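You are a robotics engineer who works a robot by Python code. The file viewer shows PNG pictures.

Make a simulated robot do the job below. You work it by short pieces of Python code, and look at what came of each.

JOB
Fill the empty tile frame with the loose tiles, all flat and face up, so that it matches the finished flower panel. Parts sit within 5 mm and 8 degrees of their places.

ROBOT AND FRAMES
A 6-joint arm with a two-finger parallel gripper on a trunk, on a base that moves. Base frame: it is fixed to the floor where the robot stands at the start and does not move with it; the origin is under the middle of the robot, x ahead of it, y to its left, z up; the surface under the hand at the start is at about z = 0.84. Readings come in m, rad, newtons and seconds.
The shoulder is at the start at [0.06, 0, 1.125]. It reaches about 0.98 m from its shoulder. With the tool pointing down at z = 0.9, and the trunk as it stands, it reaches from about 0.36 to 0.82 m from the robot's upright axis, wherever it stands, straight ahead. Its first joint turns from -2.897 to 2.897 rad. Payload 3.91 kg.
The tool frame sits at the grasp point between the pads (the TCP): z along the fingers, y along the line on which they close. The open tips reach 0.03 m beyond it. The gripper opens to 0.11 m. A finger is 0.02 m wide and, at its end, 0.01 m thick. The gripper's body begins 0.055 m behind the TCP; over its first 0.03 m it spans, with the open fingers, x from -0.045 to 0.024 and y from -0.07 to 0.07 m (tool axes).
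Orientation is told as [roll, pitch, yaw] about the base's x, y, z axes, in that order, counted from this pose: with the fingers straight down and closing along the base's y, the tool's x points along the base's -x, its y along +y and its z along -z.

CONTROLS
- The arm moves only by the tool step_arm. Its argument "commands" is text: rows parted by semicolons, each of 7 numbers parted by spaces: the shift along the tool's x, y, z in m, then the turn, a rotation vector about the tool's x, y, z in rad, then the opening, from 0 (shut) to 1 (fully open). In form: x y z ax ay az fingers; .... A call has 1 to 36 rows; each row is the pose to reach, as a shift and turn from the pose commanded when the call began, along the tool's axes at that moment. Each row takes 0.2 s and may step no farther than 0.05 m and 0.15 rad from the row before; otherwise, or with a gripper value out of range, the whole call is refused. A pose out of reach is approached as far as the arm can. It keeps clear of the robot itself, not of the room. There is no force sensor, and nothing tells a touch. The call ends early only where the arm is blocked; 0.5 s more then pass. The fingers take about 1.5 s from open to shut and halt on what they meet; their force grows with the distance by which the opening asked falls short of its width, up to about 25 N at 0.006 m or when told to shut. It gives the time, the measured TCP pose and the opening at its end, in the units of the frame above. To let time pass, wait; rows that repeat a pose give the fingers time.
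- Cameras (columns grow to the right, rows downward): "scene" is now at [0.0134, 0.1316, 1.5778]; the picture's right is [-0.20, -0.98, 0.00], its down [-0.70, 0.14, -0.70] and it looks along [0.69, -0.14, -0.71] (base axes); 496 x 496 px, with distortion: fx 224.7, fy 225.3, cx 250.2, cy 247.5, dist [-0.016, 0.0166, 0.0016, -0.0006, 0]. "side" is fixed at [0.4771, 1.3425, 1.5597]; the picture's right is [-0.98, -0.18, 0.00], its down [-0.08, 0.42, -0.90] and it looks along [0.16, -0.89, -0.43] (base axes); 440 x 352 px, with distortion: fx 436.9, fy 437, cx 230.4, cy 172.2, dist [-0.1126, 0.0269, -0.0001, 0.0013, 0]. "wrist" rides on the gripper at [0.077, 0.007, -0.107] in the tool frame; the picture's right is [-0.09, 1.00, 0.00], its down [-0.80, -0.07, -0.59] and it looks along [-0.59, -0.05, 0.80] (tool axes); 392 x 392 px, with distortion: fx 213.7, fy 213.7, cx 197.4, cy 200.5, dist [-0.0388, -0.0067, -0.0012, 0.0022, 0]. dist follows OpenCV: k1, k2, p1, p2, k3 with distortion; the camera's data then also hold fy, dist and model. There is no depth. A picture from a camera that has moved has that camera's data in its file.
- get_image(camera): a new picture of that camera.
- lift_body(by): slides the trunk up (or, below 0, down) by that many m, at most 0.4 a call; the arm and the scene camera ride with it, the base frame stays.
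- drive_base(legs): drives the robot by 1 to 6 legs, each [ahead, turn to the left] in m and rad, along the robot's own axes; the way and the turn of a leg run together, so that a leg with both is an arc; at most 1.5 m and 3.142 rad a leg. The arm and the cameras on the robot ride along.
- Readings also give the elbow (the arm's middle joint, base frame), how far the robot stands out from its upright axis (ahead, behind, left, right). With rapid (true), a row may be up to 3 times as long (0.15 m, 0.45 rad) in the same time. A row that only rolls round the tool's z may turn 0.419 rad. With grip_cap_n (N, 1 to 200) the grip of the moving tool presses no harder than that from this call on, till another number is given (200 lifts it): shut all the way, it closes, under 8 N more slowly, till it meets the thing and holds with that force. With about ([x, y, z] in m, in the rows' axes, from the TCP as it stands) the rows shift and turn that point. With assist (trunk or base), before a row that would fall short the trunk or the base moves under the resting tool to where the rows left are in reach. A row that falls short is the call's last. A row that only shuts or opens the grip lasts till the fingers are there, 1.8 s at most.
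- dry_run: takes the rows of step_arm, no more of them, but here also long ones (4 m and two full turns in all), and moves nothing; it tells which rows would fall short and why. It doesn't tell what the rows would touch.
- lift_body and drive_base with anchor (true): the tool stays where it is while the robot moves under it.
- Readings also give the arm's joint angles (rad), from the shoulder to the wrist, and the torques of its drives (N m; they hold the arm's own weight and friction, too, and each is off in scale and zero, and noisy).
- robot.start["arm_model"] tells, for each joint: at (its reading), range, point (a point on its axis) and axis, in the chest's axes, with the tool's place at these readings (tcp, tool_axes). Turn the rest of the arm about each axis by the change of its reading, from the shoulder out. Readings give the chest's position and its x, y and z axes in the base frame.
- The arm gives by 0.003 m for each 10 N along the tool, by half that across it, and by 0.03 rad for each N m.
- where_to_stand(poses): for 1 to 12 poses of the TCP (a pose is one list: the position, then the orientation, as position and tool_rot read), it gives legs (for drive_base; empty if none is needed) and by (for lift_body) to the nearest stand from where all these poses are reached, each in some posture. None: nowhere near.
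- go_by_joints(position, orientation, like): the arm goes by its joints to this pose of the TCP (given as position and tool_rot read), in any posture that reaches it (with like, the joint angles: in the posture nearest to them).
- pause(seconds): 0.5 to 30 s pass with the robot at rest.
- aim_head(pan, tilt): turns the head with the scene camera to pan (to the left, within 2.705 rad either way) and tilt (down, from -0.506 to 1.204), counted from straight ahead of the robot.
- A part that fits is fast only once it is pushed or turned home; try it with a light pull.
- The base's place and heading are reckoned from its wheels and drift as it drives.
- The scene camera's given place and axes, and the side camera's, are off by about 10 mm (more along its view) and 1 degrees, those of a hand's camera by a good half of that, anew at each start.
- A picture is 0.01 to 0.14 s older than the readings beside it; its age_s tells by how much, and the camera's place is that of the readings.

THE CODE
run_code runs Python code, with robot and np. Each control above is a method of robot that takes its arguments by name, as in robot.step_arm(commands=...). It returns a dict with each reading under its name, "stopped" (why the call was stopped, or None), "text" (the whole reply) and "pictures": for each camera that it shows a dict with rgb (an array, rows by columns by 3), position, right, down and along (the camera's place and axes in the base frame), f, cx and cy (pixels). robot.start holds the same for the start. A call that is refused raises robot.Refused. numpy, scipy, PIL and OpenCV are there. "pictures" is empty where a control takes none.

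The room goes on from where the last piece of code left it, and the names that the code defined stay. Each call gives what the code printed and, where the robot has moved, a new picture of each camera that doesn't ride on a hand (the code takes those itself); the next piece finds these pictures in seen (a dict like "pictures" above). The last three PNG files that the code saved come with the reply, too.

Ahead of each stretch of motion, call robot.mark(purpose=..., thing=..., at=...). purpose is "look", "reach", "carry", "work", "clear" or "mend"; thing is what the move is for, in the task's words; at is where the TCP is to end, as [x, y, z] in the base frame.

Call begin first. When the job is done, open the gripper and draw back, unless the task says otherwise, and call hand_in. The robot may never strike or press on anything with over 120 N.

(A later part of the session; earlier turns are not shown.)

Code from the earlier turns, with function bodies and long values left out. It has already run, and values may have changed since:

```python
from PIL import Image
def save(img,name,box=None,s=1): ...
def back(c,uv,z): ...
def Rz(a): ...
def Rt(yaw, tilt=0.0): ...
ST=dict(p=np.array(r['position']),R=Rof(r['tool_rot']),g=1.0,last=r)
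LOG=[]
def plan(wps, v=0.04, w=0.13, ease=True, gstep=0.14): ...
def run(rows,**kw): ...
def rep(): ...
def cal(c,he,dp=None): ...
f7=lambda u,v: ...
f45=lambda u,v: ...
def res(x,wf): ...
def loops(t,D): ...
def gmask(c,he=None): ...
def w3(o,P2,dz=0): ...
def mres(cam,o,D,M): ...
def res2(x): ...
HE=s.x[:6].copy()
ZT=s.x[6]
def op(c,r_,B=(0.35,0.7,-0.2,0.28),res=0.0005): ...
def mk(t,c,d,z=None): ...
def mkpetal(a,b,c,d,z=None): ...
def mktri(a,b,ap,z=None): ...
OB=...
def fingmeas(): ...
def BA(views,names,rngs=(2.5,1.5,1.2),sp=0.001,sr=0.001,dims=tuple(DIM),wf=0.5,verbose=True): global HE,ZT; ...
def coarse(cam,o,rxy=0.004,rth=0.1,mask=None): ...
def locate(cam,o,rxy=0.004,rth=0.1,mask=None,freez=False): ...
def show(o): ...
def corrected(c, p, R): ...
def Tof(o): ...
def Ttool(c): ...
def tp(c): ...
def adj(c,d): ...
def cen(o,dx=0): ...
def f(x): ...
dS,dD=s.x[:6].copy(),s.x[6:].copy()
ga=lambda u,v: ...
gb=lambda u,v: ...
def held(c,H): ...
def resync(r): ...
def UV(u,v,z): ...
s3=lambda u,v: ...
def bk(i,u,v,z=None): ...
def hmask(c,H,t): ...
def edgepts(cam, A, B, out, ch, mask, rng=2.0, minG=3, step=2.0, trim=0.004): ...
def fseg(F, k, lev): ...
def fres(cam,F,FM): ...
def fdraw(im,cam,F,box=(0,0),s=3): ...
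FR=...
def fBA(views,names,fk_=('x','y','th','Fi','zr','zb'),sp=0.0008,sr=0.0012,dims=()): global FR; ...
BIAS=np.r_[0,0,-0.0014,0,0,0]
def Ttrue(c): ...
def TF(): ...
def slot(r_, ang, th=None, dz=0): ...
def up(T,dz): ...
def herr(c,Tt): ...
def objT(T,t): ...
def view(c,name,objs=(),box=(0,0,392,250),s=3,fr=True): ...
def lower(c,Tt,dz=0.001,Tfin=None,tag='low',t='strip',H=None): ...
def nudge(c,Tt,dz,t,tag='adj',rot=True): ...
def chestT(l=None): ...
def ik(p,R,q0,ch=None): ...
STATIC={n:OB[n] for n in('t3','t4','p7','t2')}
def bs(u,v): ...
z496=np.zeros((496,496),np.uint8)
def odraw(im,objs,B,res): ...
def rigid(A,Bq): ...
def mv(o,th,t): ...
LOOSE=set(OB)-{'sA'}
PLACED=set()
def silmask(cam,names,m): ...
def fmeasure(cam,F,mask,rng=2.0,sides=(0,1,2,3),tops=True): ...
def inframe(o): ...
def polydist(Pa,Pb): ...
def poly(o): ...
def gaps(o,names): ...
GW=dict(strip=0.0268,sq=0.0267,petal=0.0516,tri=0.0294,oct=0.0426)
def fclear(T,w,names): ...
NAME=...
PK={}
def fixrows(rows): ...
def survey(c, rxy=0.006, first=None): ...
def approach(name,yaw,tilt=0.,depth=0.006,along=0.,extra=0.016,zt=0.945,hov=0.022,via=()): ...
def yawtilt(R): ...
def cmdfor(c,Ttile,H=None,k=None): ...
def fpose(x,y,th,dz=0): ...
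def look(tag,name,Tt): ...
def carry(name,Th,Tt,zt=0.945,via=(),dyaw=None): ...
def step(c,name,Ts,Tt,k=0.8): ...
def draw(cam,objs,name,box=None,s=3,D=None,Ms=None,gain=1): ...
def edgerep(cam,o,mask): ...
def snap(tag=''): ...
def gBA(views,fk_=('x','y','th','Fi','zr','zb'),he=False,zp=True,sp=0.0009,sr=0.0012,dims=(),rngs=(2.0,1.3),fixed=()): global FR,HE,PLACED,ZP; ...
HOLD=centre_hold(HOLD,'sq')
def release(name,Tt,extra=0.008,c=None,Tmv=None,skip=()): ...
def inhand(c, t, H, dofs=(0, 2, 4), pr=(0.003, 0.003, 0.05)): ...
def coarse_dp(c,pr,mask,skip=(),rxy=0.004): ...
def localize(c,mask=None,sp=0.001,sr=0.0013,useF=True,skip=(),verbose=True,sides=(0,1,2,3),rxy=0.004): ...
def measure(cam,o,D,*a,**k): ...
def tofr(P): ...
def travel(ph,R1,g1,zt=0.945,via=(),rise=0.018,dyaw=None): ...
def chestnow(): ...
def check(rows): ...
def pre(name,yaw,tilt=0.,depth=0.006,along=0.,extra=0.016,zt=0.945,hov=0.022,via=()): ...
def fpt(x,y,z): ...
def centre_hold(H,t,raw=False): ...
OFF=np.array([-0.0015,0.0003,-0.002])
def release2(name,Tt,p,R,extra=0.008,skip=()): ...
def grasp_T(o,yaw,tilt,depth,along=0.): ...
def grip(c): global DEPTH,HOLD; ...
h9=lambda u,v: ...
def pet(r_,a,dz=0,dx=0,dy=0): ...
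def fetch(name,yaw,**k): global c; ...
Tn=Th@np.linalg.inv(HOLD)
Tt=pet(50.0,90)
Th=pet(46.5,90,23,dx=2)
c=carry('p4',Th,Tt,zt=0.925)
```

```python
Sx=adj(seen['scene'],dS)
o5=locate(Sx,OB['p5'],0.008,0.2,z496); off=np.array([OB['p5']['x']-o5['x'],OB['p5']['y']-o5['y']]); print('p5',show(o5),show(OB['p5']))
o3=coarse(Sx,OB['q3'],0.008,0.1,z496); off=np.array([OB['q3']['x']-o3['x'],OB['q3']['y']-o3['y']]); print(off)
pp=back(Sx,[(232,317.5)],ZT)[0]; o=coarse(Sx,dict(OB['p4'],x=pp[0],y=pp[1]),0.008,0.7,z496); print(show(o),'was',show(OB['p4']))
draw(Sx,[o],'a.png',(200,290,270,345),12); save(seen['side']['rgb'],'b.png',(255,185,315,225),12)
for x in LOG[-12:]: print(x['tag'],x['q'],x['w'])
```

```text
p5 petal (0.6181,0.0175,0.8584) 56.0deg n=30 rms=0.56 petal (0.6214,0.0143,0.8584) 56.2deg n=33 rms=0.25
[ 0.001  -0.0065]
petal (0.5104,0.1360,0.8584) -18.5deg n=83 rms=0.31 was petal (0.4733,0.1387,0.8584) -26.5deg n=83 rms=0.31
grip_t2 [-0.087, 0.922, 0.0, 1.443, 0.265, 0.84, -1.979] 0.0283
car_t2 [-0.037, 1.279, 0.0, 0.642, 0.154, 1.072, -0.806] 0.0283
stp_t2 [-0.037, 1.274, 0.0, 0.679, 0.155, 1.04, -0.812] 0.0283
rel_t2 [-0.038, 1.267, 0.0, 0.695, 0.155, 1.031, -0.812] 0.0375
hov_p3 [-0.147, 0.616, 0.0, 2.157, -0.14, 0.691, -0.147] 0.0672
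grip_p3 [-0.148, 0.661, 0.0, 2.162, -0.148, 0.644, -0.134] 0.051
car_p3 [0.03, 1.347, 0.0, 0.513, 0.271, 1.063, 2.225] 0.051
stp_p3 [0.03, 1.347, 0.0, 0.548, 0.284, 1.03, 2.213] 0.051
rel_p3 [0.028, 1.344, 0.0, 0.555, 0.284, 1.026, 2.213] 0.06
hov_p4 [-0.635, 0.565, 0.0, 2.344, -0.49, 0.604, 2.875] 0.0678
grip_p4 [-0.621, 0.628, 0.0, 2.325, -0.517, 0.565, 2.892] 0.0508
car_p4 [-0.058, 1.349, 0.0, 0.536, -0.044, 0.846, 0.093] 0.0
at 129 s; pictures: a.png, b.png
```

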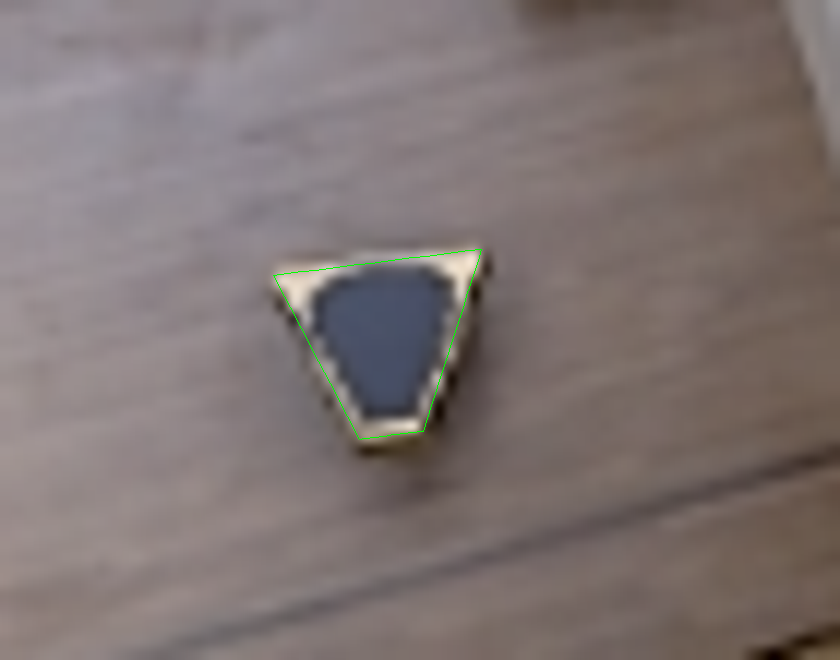

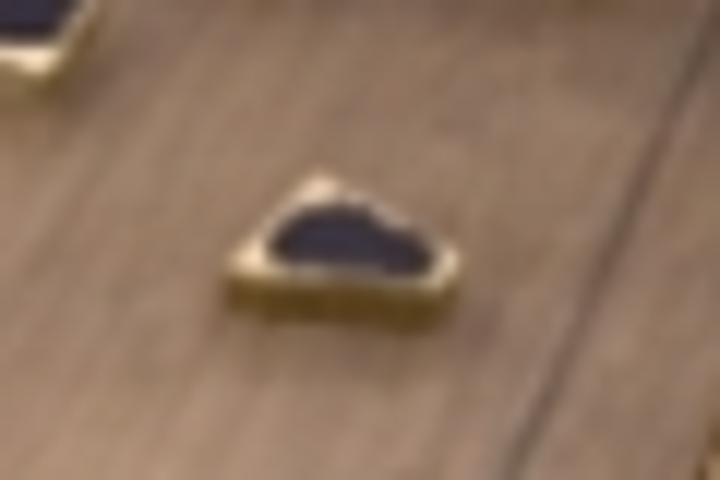

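```python
OB['p4']=dict(o,x=o['x']+0.002,y=o['y']-0.005); LOOSE.add('p4')
_mark=robot.mark
def approach(name,yaw,tilt=0.,depth=0.006,along=0.,extra=0.016,zt=0.945,hov=0.022,via=(),purpose='reach',rxy=0.006):
    o=OB[name]; T=grasp_T(o,yaw,tilt,depth,along); g=(GW[o['t']]+extra)/0.11
    if len(LOOSE)>1:
        try: print(' finger room',fclear(T,GW[o['t']]+extra,LOOSE-{name}))
        except ValueError: pass
    robot.mark(purpose=purpose,thing=NAME[o['t']],at=T[:3,3].round(4).tolist())
    run(travel(T[:3,3]+[0,0,hov]-OFF*[1,1,0],T[:3,:3],g,zt,via)); c=snap('hov_'+name); print(tp(c))
    STATIC.pop(name,None); oo=survey(c,rxy,first=name); o2=oo[name]
    print(' found',show(o2),'moved',np.round([(o2['x']-o['x'])*1000,(o2['y']-o['y'])*1000,np.degrees(o2['th']-o['th'])],1))
    PK.update(name=name,dyaw=yaw-o['th'],tilt=tilt,depth=depth,along=along,g=g)
    view(c,'a.png',oo.values(),fr=False)
    return c
CAP=[14]
_run=run
def run(rows,**kw):
    if CAP[0] is not None: kw['grip_cap_n']=CAP[0]; CAP[0]=None
    return _run(rows,**kw)
fetch('p4',OB['p4']['th']-np.pi/2,tilt=0.41,depth=0.012,purpose='mend')
cg=c
run([(ST['p']+[0,0,0.008],ST['R'],0),(ST['p']+[0,0,0.016],ST['R'],0)]); c=snap('lift_p4'); print(ST['w'],ST['last']['clock'])
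inhand(cg,'petal',HOLD,(1,2,3,4),(0.003,0.003,0.05,0.05)); inhand(c,'petal',HOLD,(1,2,3,4),(0.003,0.003,0.05,0.05))
c['dp']=cg['dp']; view(c,'c.png',[objT(Ttrue(c)@HOLD,'petal')],(110,90,290,240),6,fr=False)
```

```text
finger room [(155.3, 'p5'), (79.9, 'p5')]
tool [0.5175 0.1424 0.9028] rpy [-1.6000e-03 -4.1040e-01 -1.8933e+00] vs cmd mm [ 0.4  2.3 -0.4] mrad [0.1 1.5 0.1] w 0.068
 survey dp [ 0.3 -0.4 -2.7 -0.5 -0.6  0.5] dz -0.75 {'p4': (122, 0.34)}
 found petal (0.5108,0.1287,0.8584) -19.3deg n=122 rms=0.34 moved [-1.7 -2.3 -0.8]
tool [0.5127 0.1387 0.883 ] rpy [ 2.0000e-04 -4.1090e-01 -1.9089e+00] vs cmd mm [-1.7  1.7 -0.8] mrad [-1.1  0.6 -1.3] w 0.0514
 survey dp [ 0.5  0.4 -1.1  0.1  0.5  1.2] dz -0.21 {'p4': (80, 0.3)}
 gripped petal (0.5069,0.1275,0.8584) -19.0deg n=80 rms=0.30 free z 0.8608 in hand mm [-2.7 -2.1 26.7] yaw off 0.3 depth 11.4
0.0273 135.8
 in hand: med|r| before 0.1 after 0.15 change {1: np.float64(10.0), 2: np.float64(7.7), 3: np.float64(64.5), 4: np.float64(12.8)} n 87
at 136 s; pictures: scene, side, a.png, b.png, c.png
```

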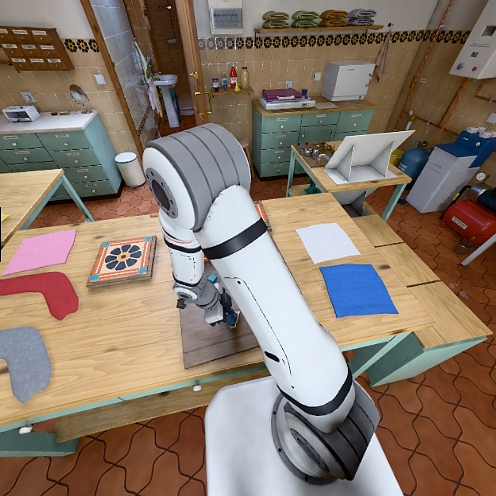

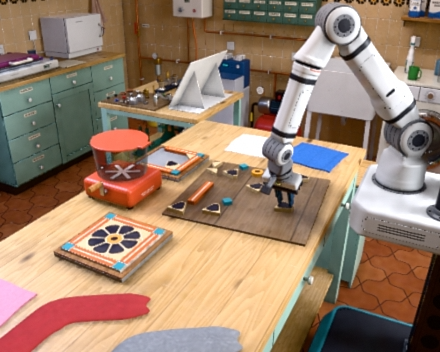

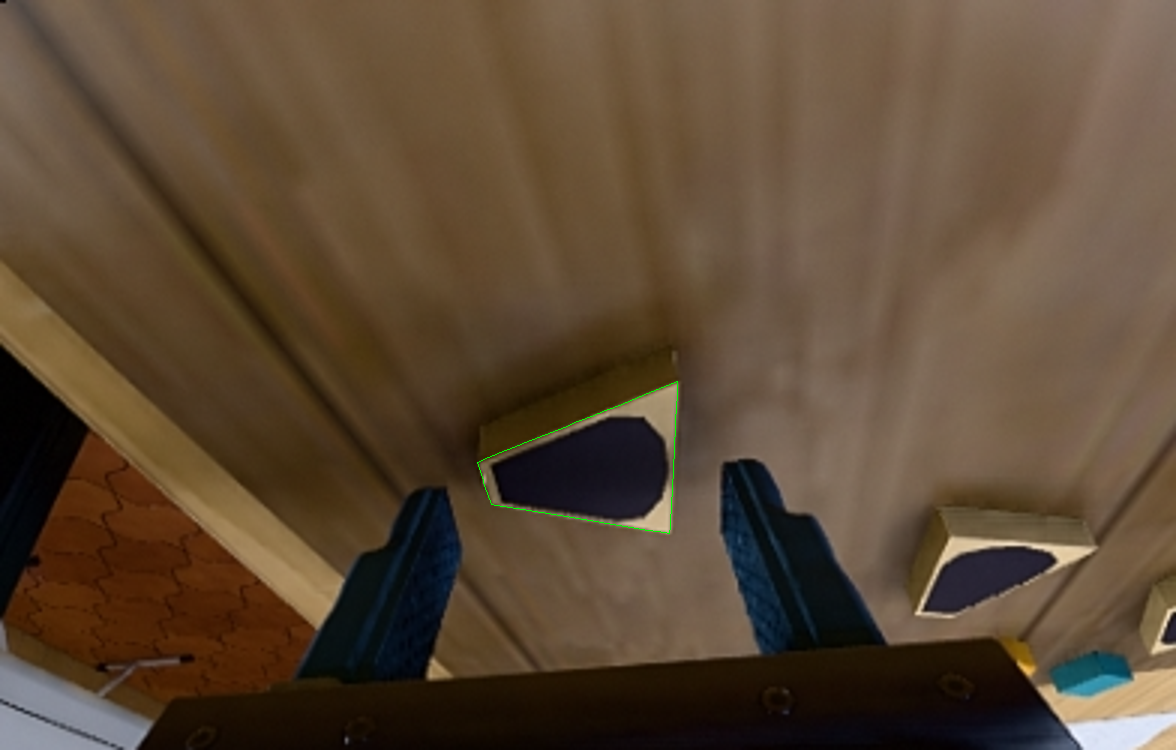

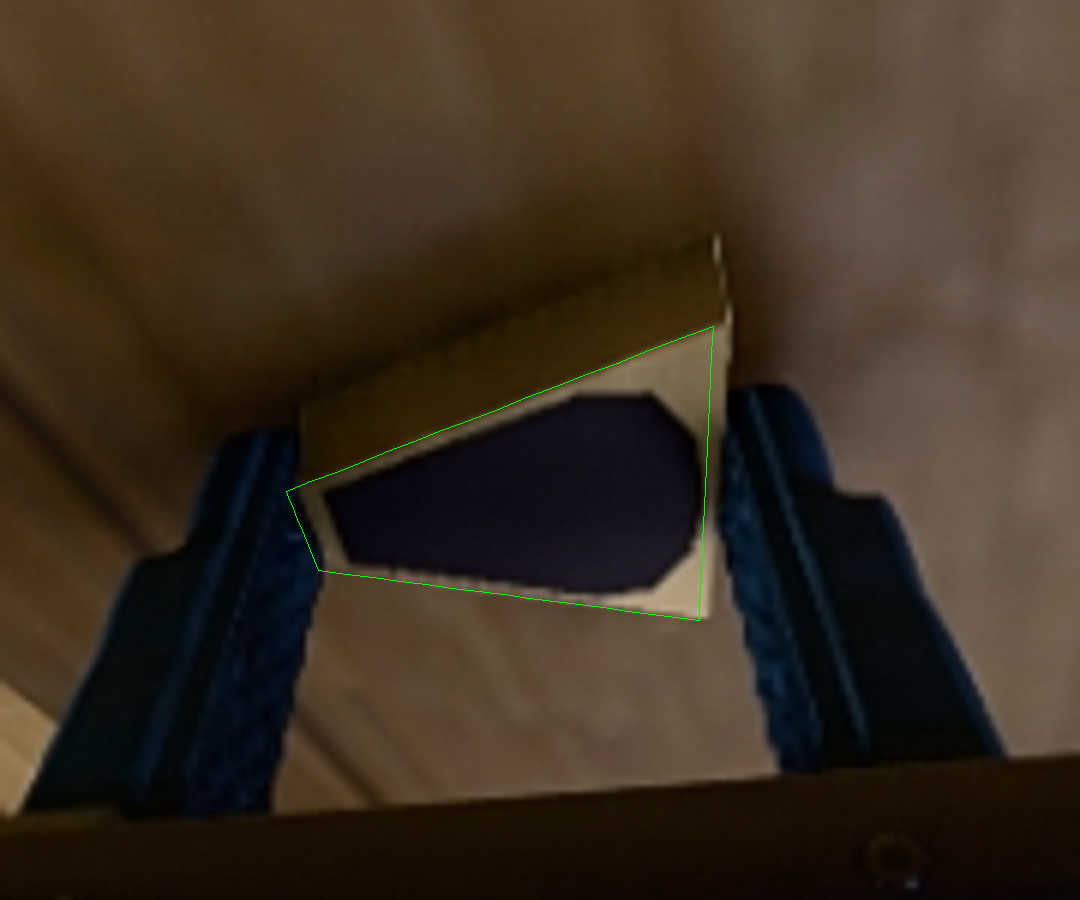

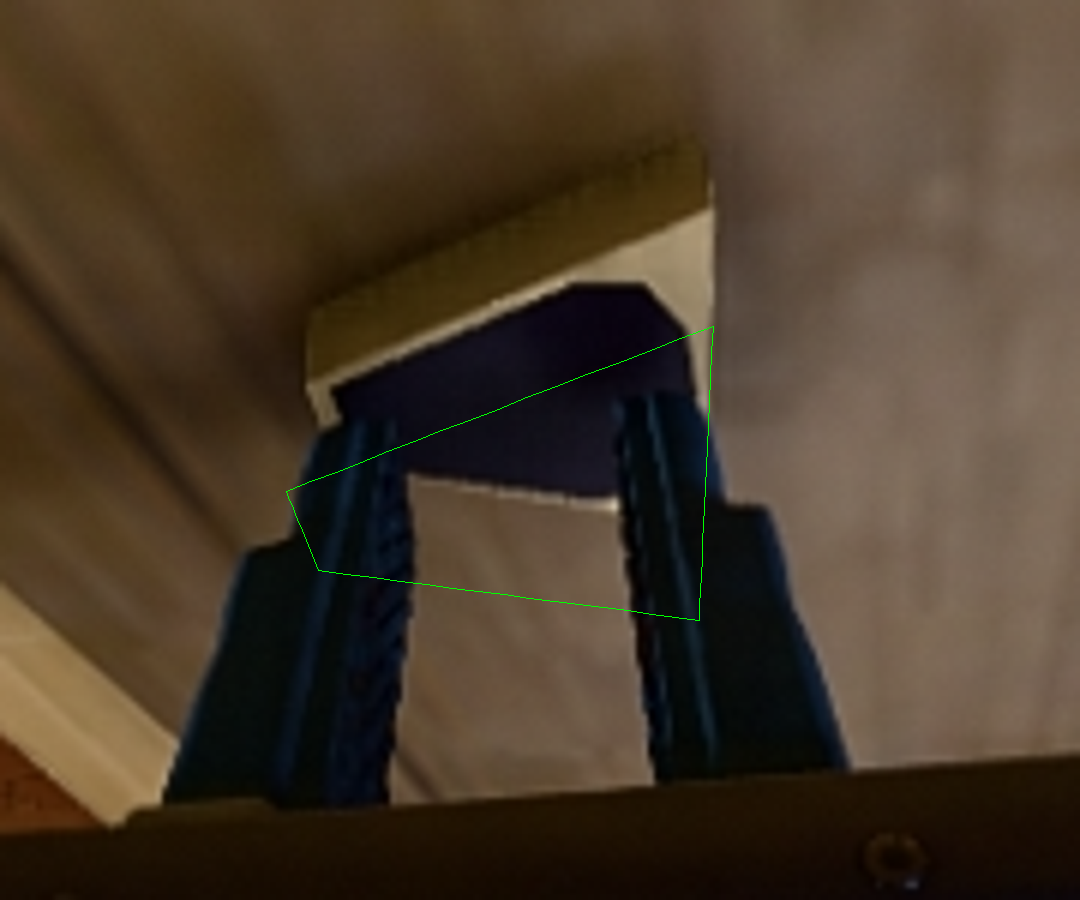

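```python
c2=robot.get_image(camera='wrist')['pictures']['wrist']
print(ST['last']['text'])
r=robot.dry_run(commands='0 0 0 0 0 0 0'); print(r['text'])
c2.update({k:c[k] for k in('p','R','w','pc','Rc')})
Image.fromarray(np.hstack([cg['rgb'][100:240,120:280],c['rgb'][100:240,120:280],c2['rgb'][100:240,120:280]])).resize((1440,420),Image.BICUBIC).point(lambda v:min(255,int(255*(v/255)**0.6))).save('a.png')
g1=[x for x in LOG if x['tag']=='grip_p4'][0]; g3=[x for x in LOG if x['tag']=='grip_p3'][0]
Image.fromarray(np.vstack([np.hstack([x['rgb'][120:225,135:265] for x in(g1,cg)]),np.hstack([x['rgb'][120:225,135:265] for x in(g3,LOG[32])])])).resize((1300,1050),Image.BICUBIC).point(lambda v:min(255,int(255*(v/255)**0.55))).save('b.png')
```

```text
clock: 135.8
position: [0.5136, 0.1395, 0.9002]
tool_rot: [-0.002, -0.409, -1.906]
width: 0.0273
joint angles: [-0.592, 0.599, 0.0, 2.267, -0.569, 0.618, 2.763]
joint torques: [-0.56, -17.24, -0.53, -2.87, -0.05, 0.42, 0.16]
elbow: [0.4102, 0.1733, 1.4341]
joints allow a turn about the tool's z of: [0.175, -5.76]
trunk travel left (down, up): [-0.55, 0.06]
robot x, y, heading: [0.1084, 0.1065, -0.26]
stands out: [0.441, 0.26, 0.283, 0.263]
chest position: [0.1098, 0.1021, 1.1244]
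chest axes: [[0.9668, -0.2557, -0.0001], [0.2557, 0.9668, -0.0001], [0.0002, 0.0, 1.0]]
head pan, tilt: [-0.199, 0.799]
every row is in reach
at 137 s; pictures: scene, side, a.png, b.png
```

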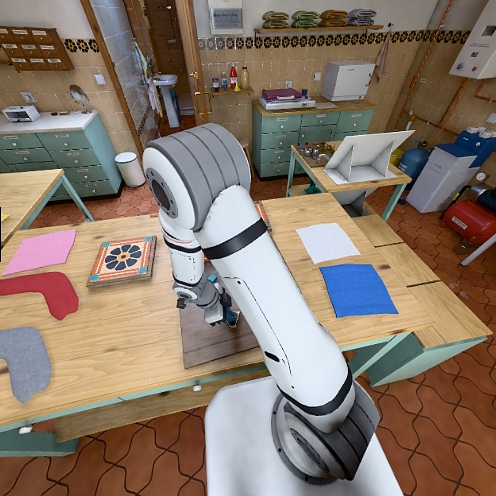

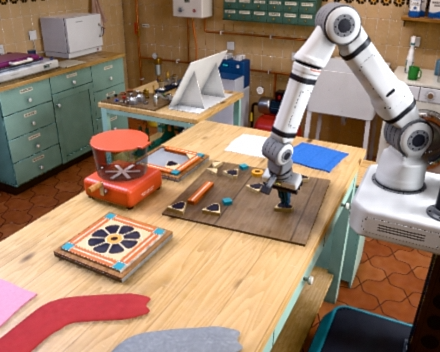

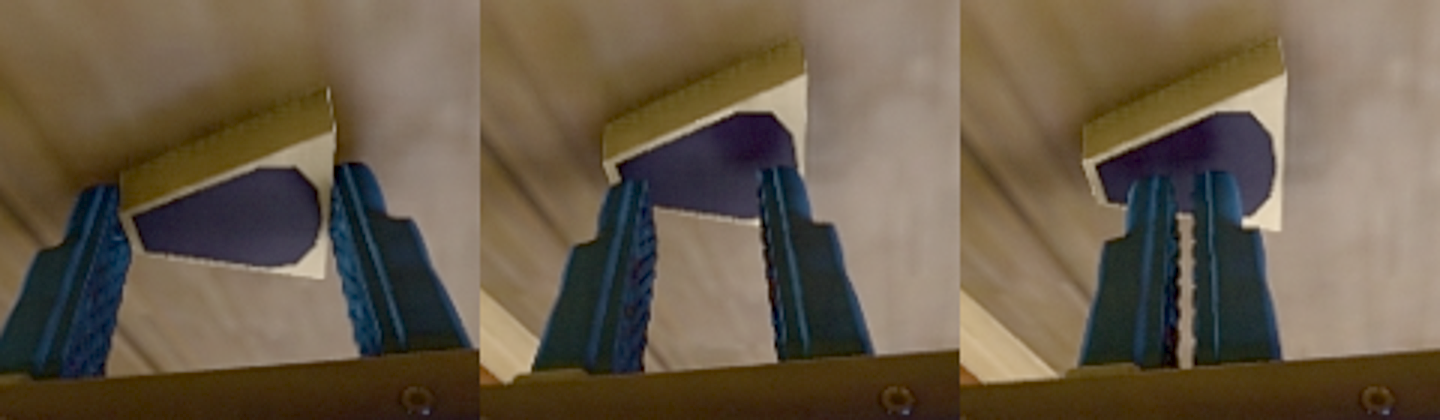

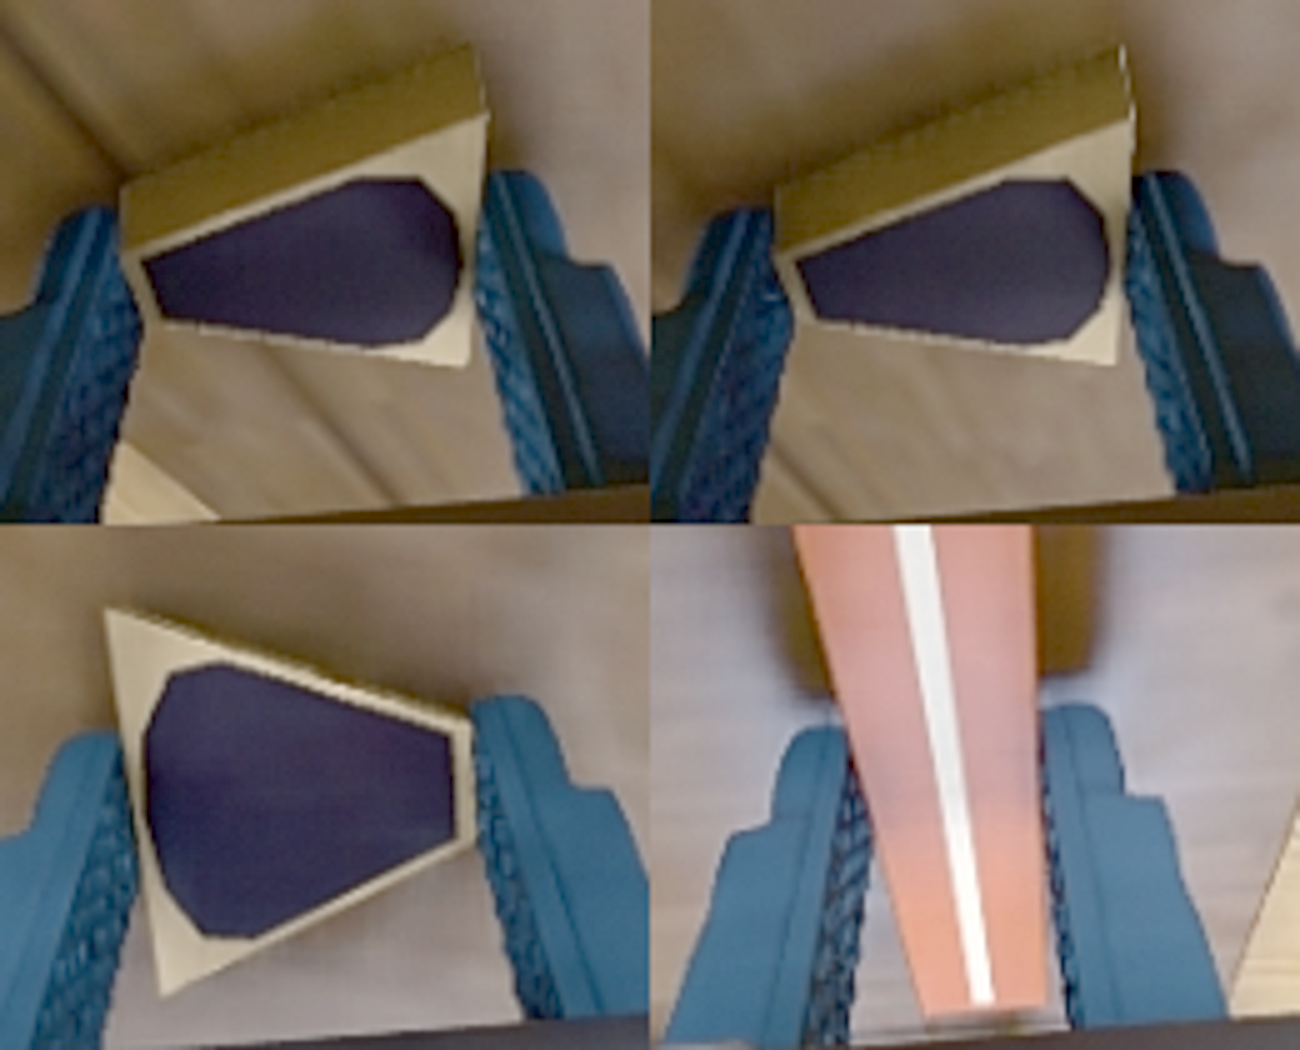

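```python
LOOSE.add('p4'); CAP[0]=200
o=locate(cal(c,HE,BIAS),OB['p4'],0.005,0.08); print(show(o)); OB['p4']=o
yw=o['th']-np.pi/2; T=grasp_T(o,yw,0,0.0105); g=(GW['petal']+0.016)/0.11
robot.mark(purpose='mend',thing='petal tile that slipped',at=T[:3,3].round(4).tolist())
rows=plan([(ST['p']+[0,0,0.008],Rt(yw,0.33),0.15),(T[:3,3]+[0,0,0.026]-OFF*[1,1,0],T[:3,:3],g)],w=0.09,gstep=0.11); check(rows); run(fixrows(rows))
c=snap('hov_p4'); print(tp(c)); oo=survey(c,0.006,first='p4'); print(show(oo['p4'])); view(c,'a.png',oo.values(),fr=False)
PK.update(name='p4',dyaw=-np.pi/2,tilt=0.,depth=0.0105,along=0.,g=g)
```

```text
petal (0.5087,0.1279,0.8584) -18.9deg n=83 rms=0.40
 rows 7 every row is in reach | q end [-0.38  0.48  0.    2.42 -0.    0.25  2.02] max step [0.04 0.03 0.   0.03 0.17 0.08 0.21] min|q5| 0.25 max q3 2.42
tool [0.5093 0.1306 0.9073] rpy [-2.9000e-03 -1.7000e-03 -1.9017e+00] vs cmd mm [-0.8  3.  -0.3] mrad [-0.7  3.3 -1.3] w 0.0676
 survey dp [ 0.3 -0.3 -1.2  0.2  1.   0.8] dz -0.09 {'p4': (136, 0.11)}
petal (0.5091,0.1302,0.8584) -18.4deg n=136 rms=0.11
at 139 s; pictures: scene, side, a.png
```

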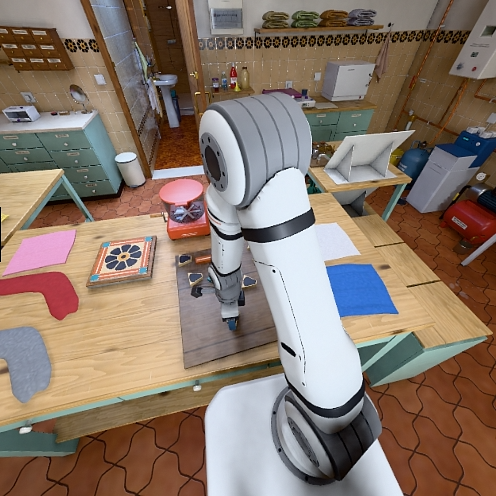

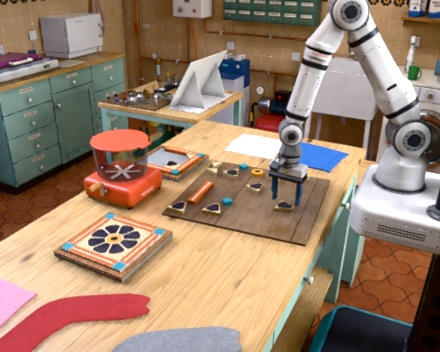

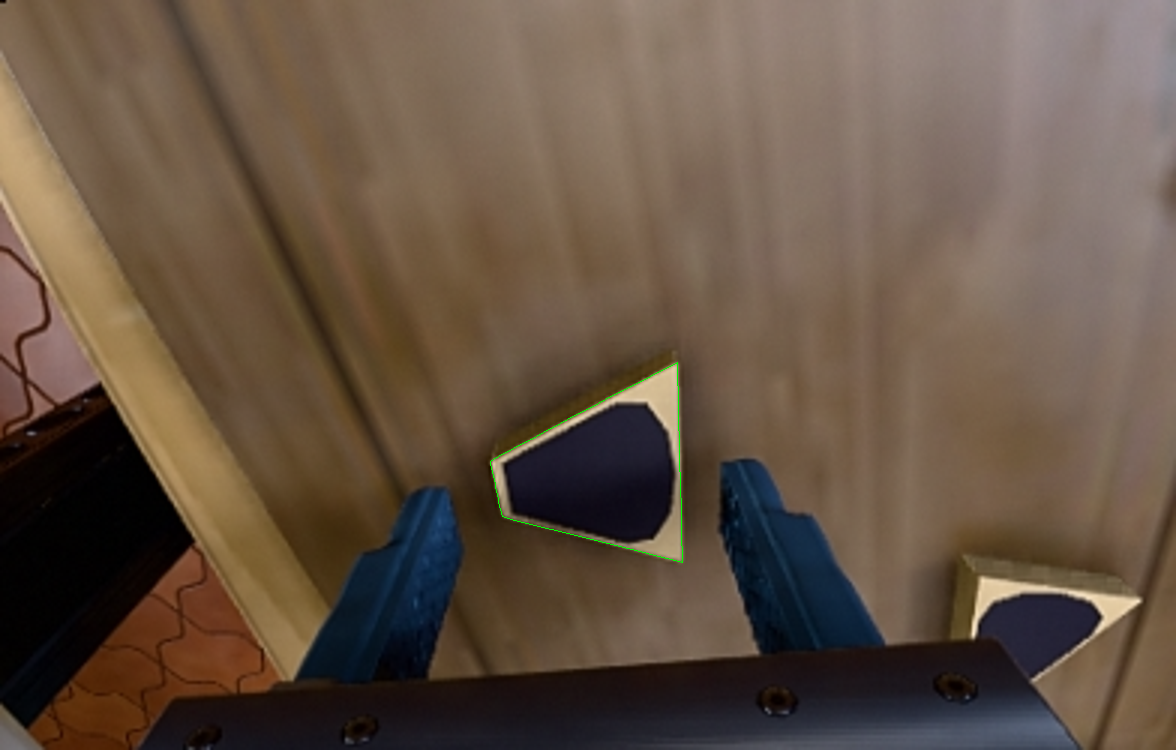

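```python
c=grip(c); cg=c
run([(ST['p']+[0,0,0.010],ST['R'],0),(ST['p']+[0,0,0.020],ST['R'],0)]); c=snap('lift_p4'); print(ST['w'],ST['last']['clock'])
inhand(cg,'petal',HOLD,(1,2,3,4),(0.003,0.003,0.05,0.05)); inhand(c,'petal',HOLD,(1,2,3,4),(0.003,0.003,0.05,0.05))
c['dp']=cg['dp']; view(c,'c.png',[objT(Ttrue(c)@HOLD,'petal')],(110,90,290,240),6,fr=False)
```

```text
tool [0.51   0.1298 0.884 ] rpy [ 0.0077 -0.0033 -1.8913] vs cmd mm [-0.2  1.1  0.7] mrad [-5.8 -4.1  1.1] w 0.0509
 survey dp [-0.4  0.3 -1.7  0.1  1.4  0.6] dz -0.68 {'p4': (99, 0.18)}
 gripped petal (0.5088,0.1290,0.8584) -18.2deg n=99 rms=0.18 free z 0.8587 in hand mm [-1.2 -0.5 23.9] yaw off 0.1 depth 9.8
0.0509 141.3
 in hand: med|r| before 0.06 after 0.04 change {1: np.float64(0.2), 2: np.float64(0.4), 3: np.float64(2.9), 4: np.float64(2.8)} n 100
 in hand: med|r| before 0.07 after 0.04 change {1: np.float64(0.1), 2: np.float64(0.3), 3: np.float64(-0.3), 4: np.float64(3.3)} n 100
at 141 s; pictures: scene, side, b.png, c.png
```

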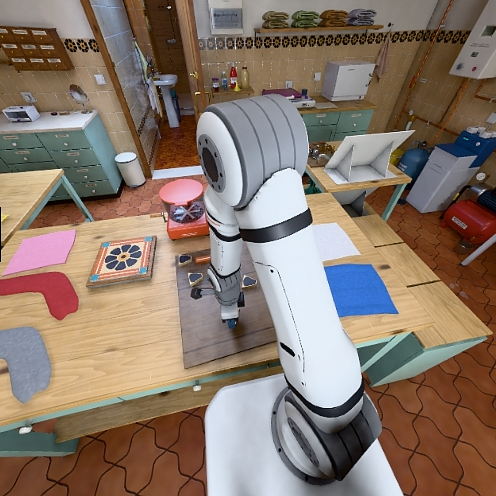

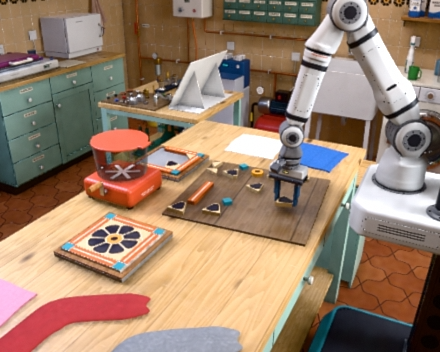

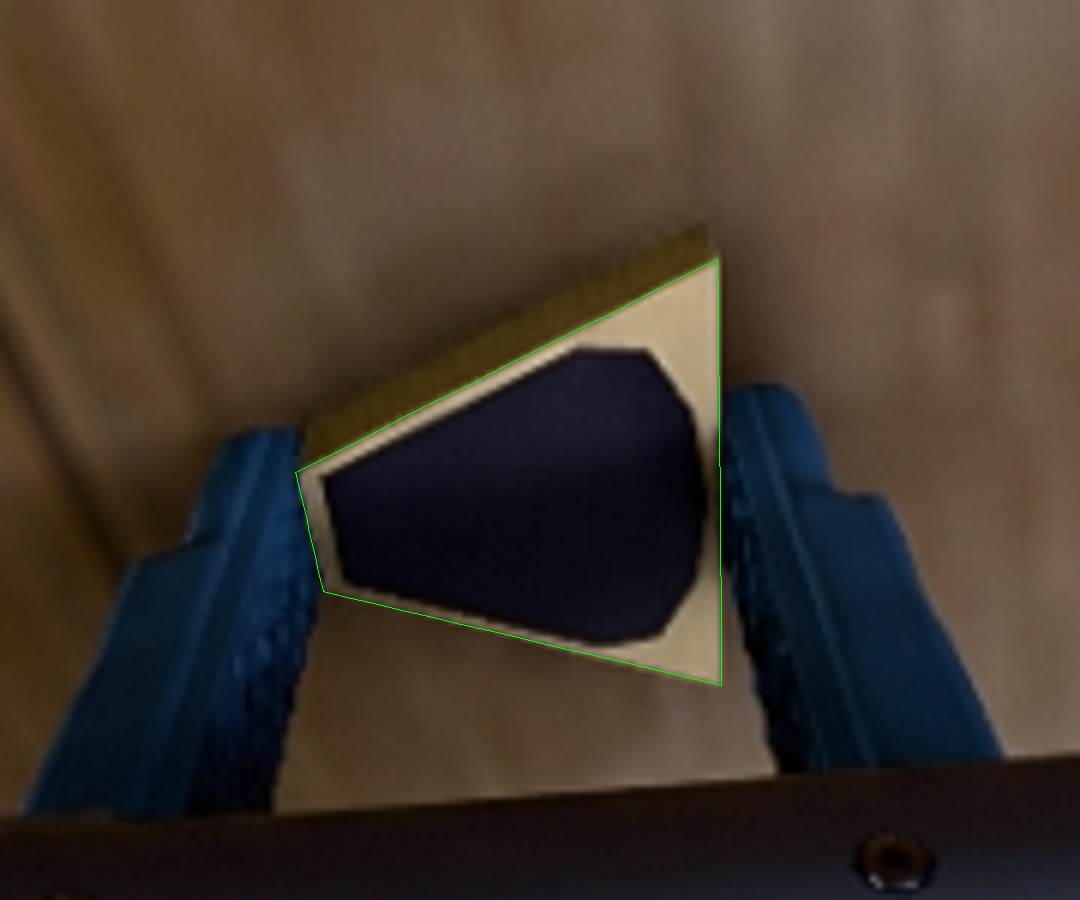

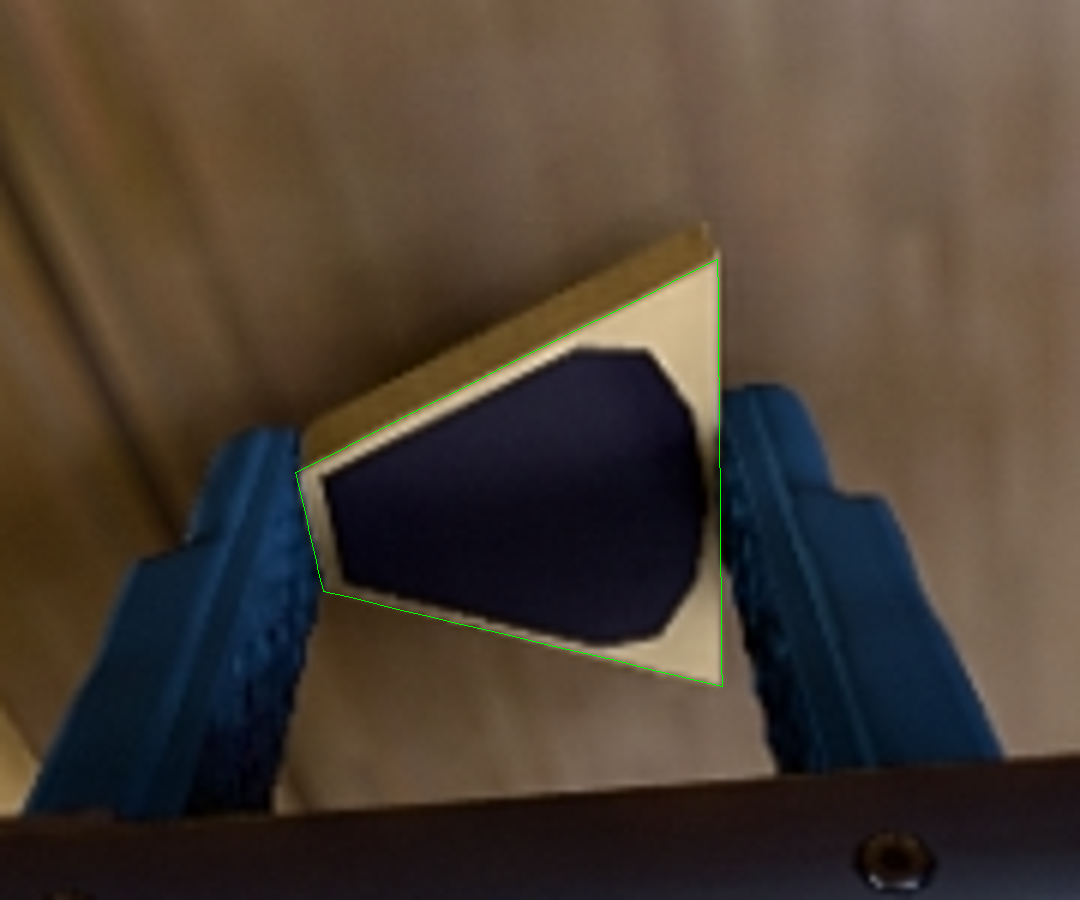

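```python
os_=dict(OB['p4'],x=0.708,y=0.042); Ts=Tof(os_); Tn=Ts@np.linalg.inv(HOLD)
print(fclear(Tn,0.066,LOOSE),{n:round(polydist(poly(os_),poly(OB[n]))*1000) for n in('sD','p5','q3','p7')})
robot.mark(purpose='carry',thing='petal tile to the far half of the board',at=Tn[:3,3].round(4).tolist())
pe=Tn[:3,3]-OFF+[0,0,0.001]; u=pe-ST['p']; u[2]=0; u/=np.linalg.norm(u)
rows=plan([(ST['p']+u*0.03+[0,0,0.012],ST['R'],0),(pe-u*0.03+[0,0,0.032],Tn[:3,:3],0),(pe-u*0.003+[0,0,0.018],Tn[:3,:3],0)],v=0.042)
run(fixrows(rows+[(pe+[0,0,0.006],Tn[:3,:3],0),(pe,Tn[:3,:3],0)])); rep()
c=snap('set_p4'); inhand(c,'petal',HOLD,(1,2,3,4),(0.003,0.003,0.05,0.05))
robot.mark(purpose='clear',thing='petal tile',at=(pe+[0,0,0.03]).round(4).tolist())
run([(ST['p'],ST['R'],0.06/0.11)]); c=snap('rel_p4'); OB['p4']=os_; LOOSE.add('p4'); oo=survey(c,first='p4'); view(c,'c.png',oo.values(),fr=False)
pre('p1',OB['p1']['th']-np.pi/2,-0.33,0.012)
```

```text
[(24.4, 'p5'), (20.2, 'sD')] {'sD': 37, 'p5': 30, 'q3': 56, 'p7': 53}
t 143.3 p [0.7106 0.0433 0.8838] rpy [0.005, -0.004, -1.89] err mm [ 0.3  0.5 -1.5] mrad [0.1 1.4 0.6] w 0.0509 base [0.1084, 0.1065, -0.26] chest z 1.1245 q [-0.18, 0.791, 0.0, 1.777, -0.009, 0.571, 1.82]
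 in hand: med|r| before 0.09 after 0.04 change {1: np.float64(0.3), 2: np.float64(0.5), 3: np.float64(3.1), 4: np.float64(2.7)} n 100
 survey dp [-0.2 -0.5 -1.1 -0.6  0.7  1.7] dz 0.41 {'q3': (125, 0.17), 'p4': (137, 0.14)}
 finger room [(98.0, 'p2'), (23.9, 'p2')]
 rows 12 every row is in reach | q end [0.46 0.63 0.   2.28 0.58 0.5  0.4 ] max step [0.12 0.07 0.   0.1  0.13 0.08 0.25] min|q5| 0.5 max q3 2.29
at 144 s; pictures: scene, side, c.png
```

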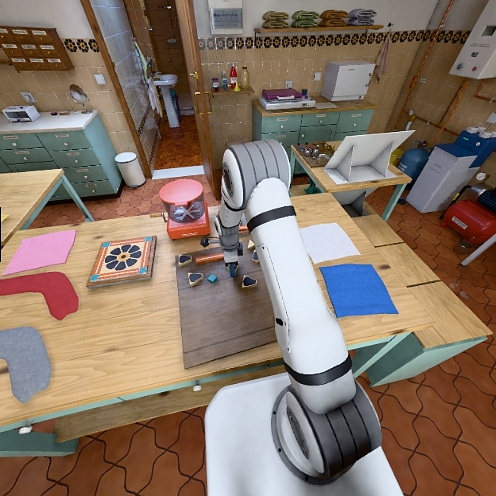

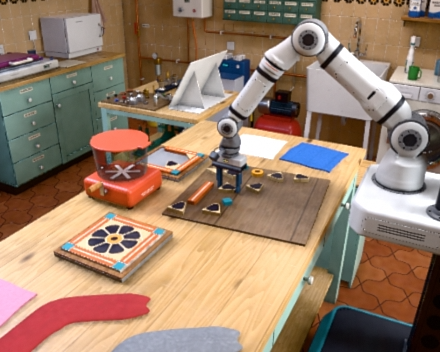

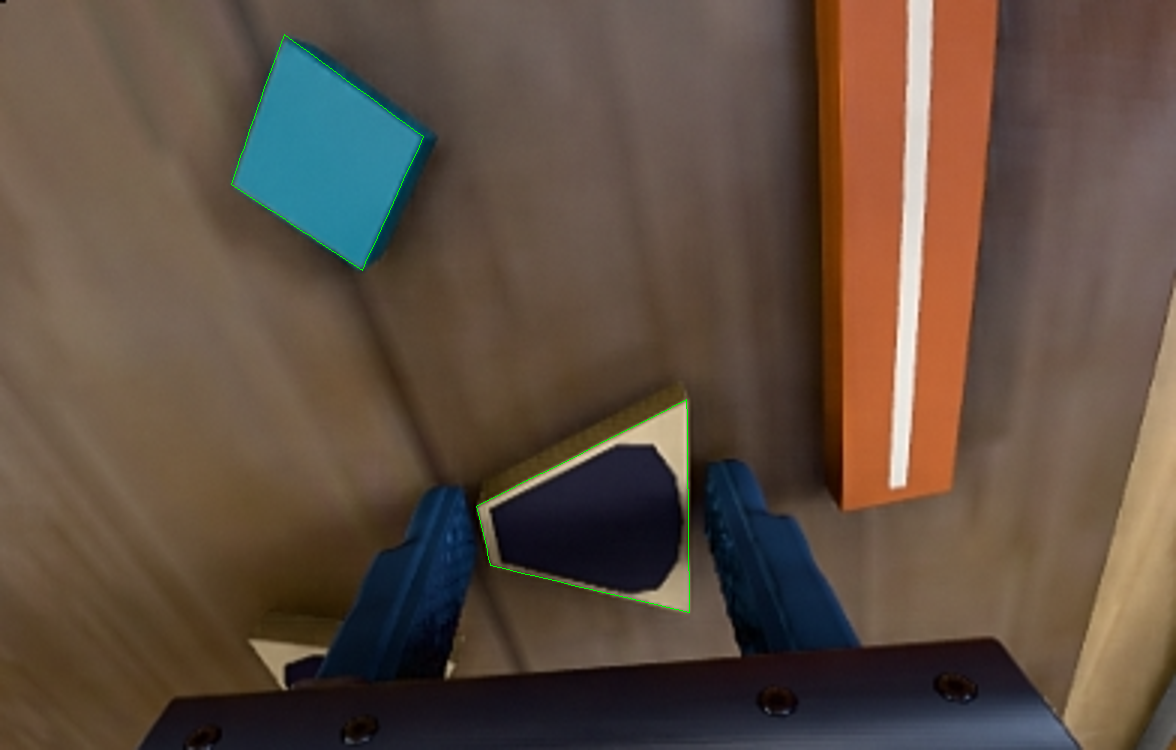

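```python
fetch('p1',OB['p1']['th']-np.pi/2,tilt=-0.32,depth=0.0118,zt=0.93); cg=c
Tt=pet(50.3,-135); Th=pet(46,-135,22)
robot.mark(purpose='carry',thing='petal tile into the tile frame',at=(Tt@np.linalg.inv(HOLD))[:3,3].round(4).tolist())
run([(ST['p']+[0,0,0.010],ST['R'],0),(ST['p']+[0,0,0.020],ST['R'],0)]); c=snap('lift_p1'); print(ST['w'],ST['last']['clock'])
inhand(cg,'petal',HOLD,(1,2,3,4),(0.003,0.003,0.05,0.05)); inhand(c,'petal',HOLD,(1,2,3,4),(0.003,0.003,0.05,0.05))
c['dp']=cg['dp']; view(c,'c.png',[objT(Ttrue(c)@HOLD,'petal')],(110,90,290,240),6,fr=False)
Tn=Th@np.linalg.inv(HOLD); check(travel(Tn[:3,3]-OFF,Tn[:3,:3],0.,0.925,rise=0.008))
```

```text
finger room [(98.0, 'p2'), (23.9, 'p2')]
tool [ 0.4654 -0.102   0.9048] rpy [-0.0035  0.3223 -1.6774] vs cmd mm [-1.8  1.6  1.2] mrad [ 2.7  3.1 -3.3] w 0.0671
 survey dp [-0.1 -0.9 -2.3 -0.2 -0.2 -0.4] dz -0.93 {'p2': (149, 0.15), 'p1': (139, 0.25)}
 found petal (0.4654,-0.0940,0.8584) -5.9deg n=139 rms=0.25 moved [-1.1  1.5 -0.1]
tool [ 0.4648 -0.1016  0.8858] rpy [ 1.2000e-03  3.1820e-01 -1.6751e+00] vs cmd mm [-1.4  0.7  2.5] mrad [-0.7  0.5 -3.4] w 0.0505
 survey dp [ 0.4  0.2 -2.6 -0.1 -0.4  0.4] dz -0.83 {'p2': (166, 0.18), 'p1': (102, 0.33)}
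 gripped petal (0.4653,-0.0934,0.8584) -6.1deg n=102 rms=0.33 free z 0.8594 in hand mm [-0.1 -0.8 26. ] yaw off -0.1 depth 10.3
0.0505 149.3
 in hand: med|r| before 0.14 after 0.12 change {1: np.float64(0.2), 2: np.float64(1.1), 3: np.float64(14.1), 4: np.float64(2.1)} n 101
 in hand: med|r| before 0.19 after 0.09 change {1: np.float64(0.2), 2: np.float64(1.3), 3: np.float64(12.0), 4: np.float64(7.2)} n 102
 rows 33 would fall short: row 26, 27, 28, 29, 30, 31, 32, 33 (row 26: joint 6 at its end (1 is at the shoulder); short by 0.004 m and 1.152 rad; another posture of the arm reaches the last pose; with assist the robot looks for a place from which the rows are in reach) | q end [-0.02  1.38  0.    0.45 -0.26  1.11 -2.24] max step [0.05 0.15 0.   0.3  0.04 0.15 0.13] min|q5| 0.55 max q3 2.29
at 149 s; pictures: scene, side, a.png, b.png, c.png
```

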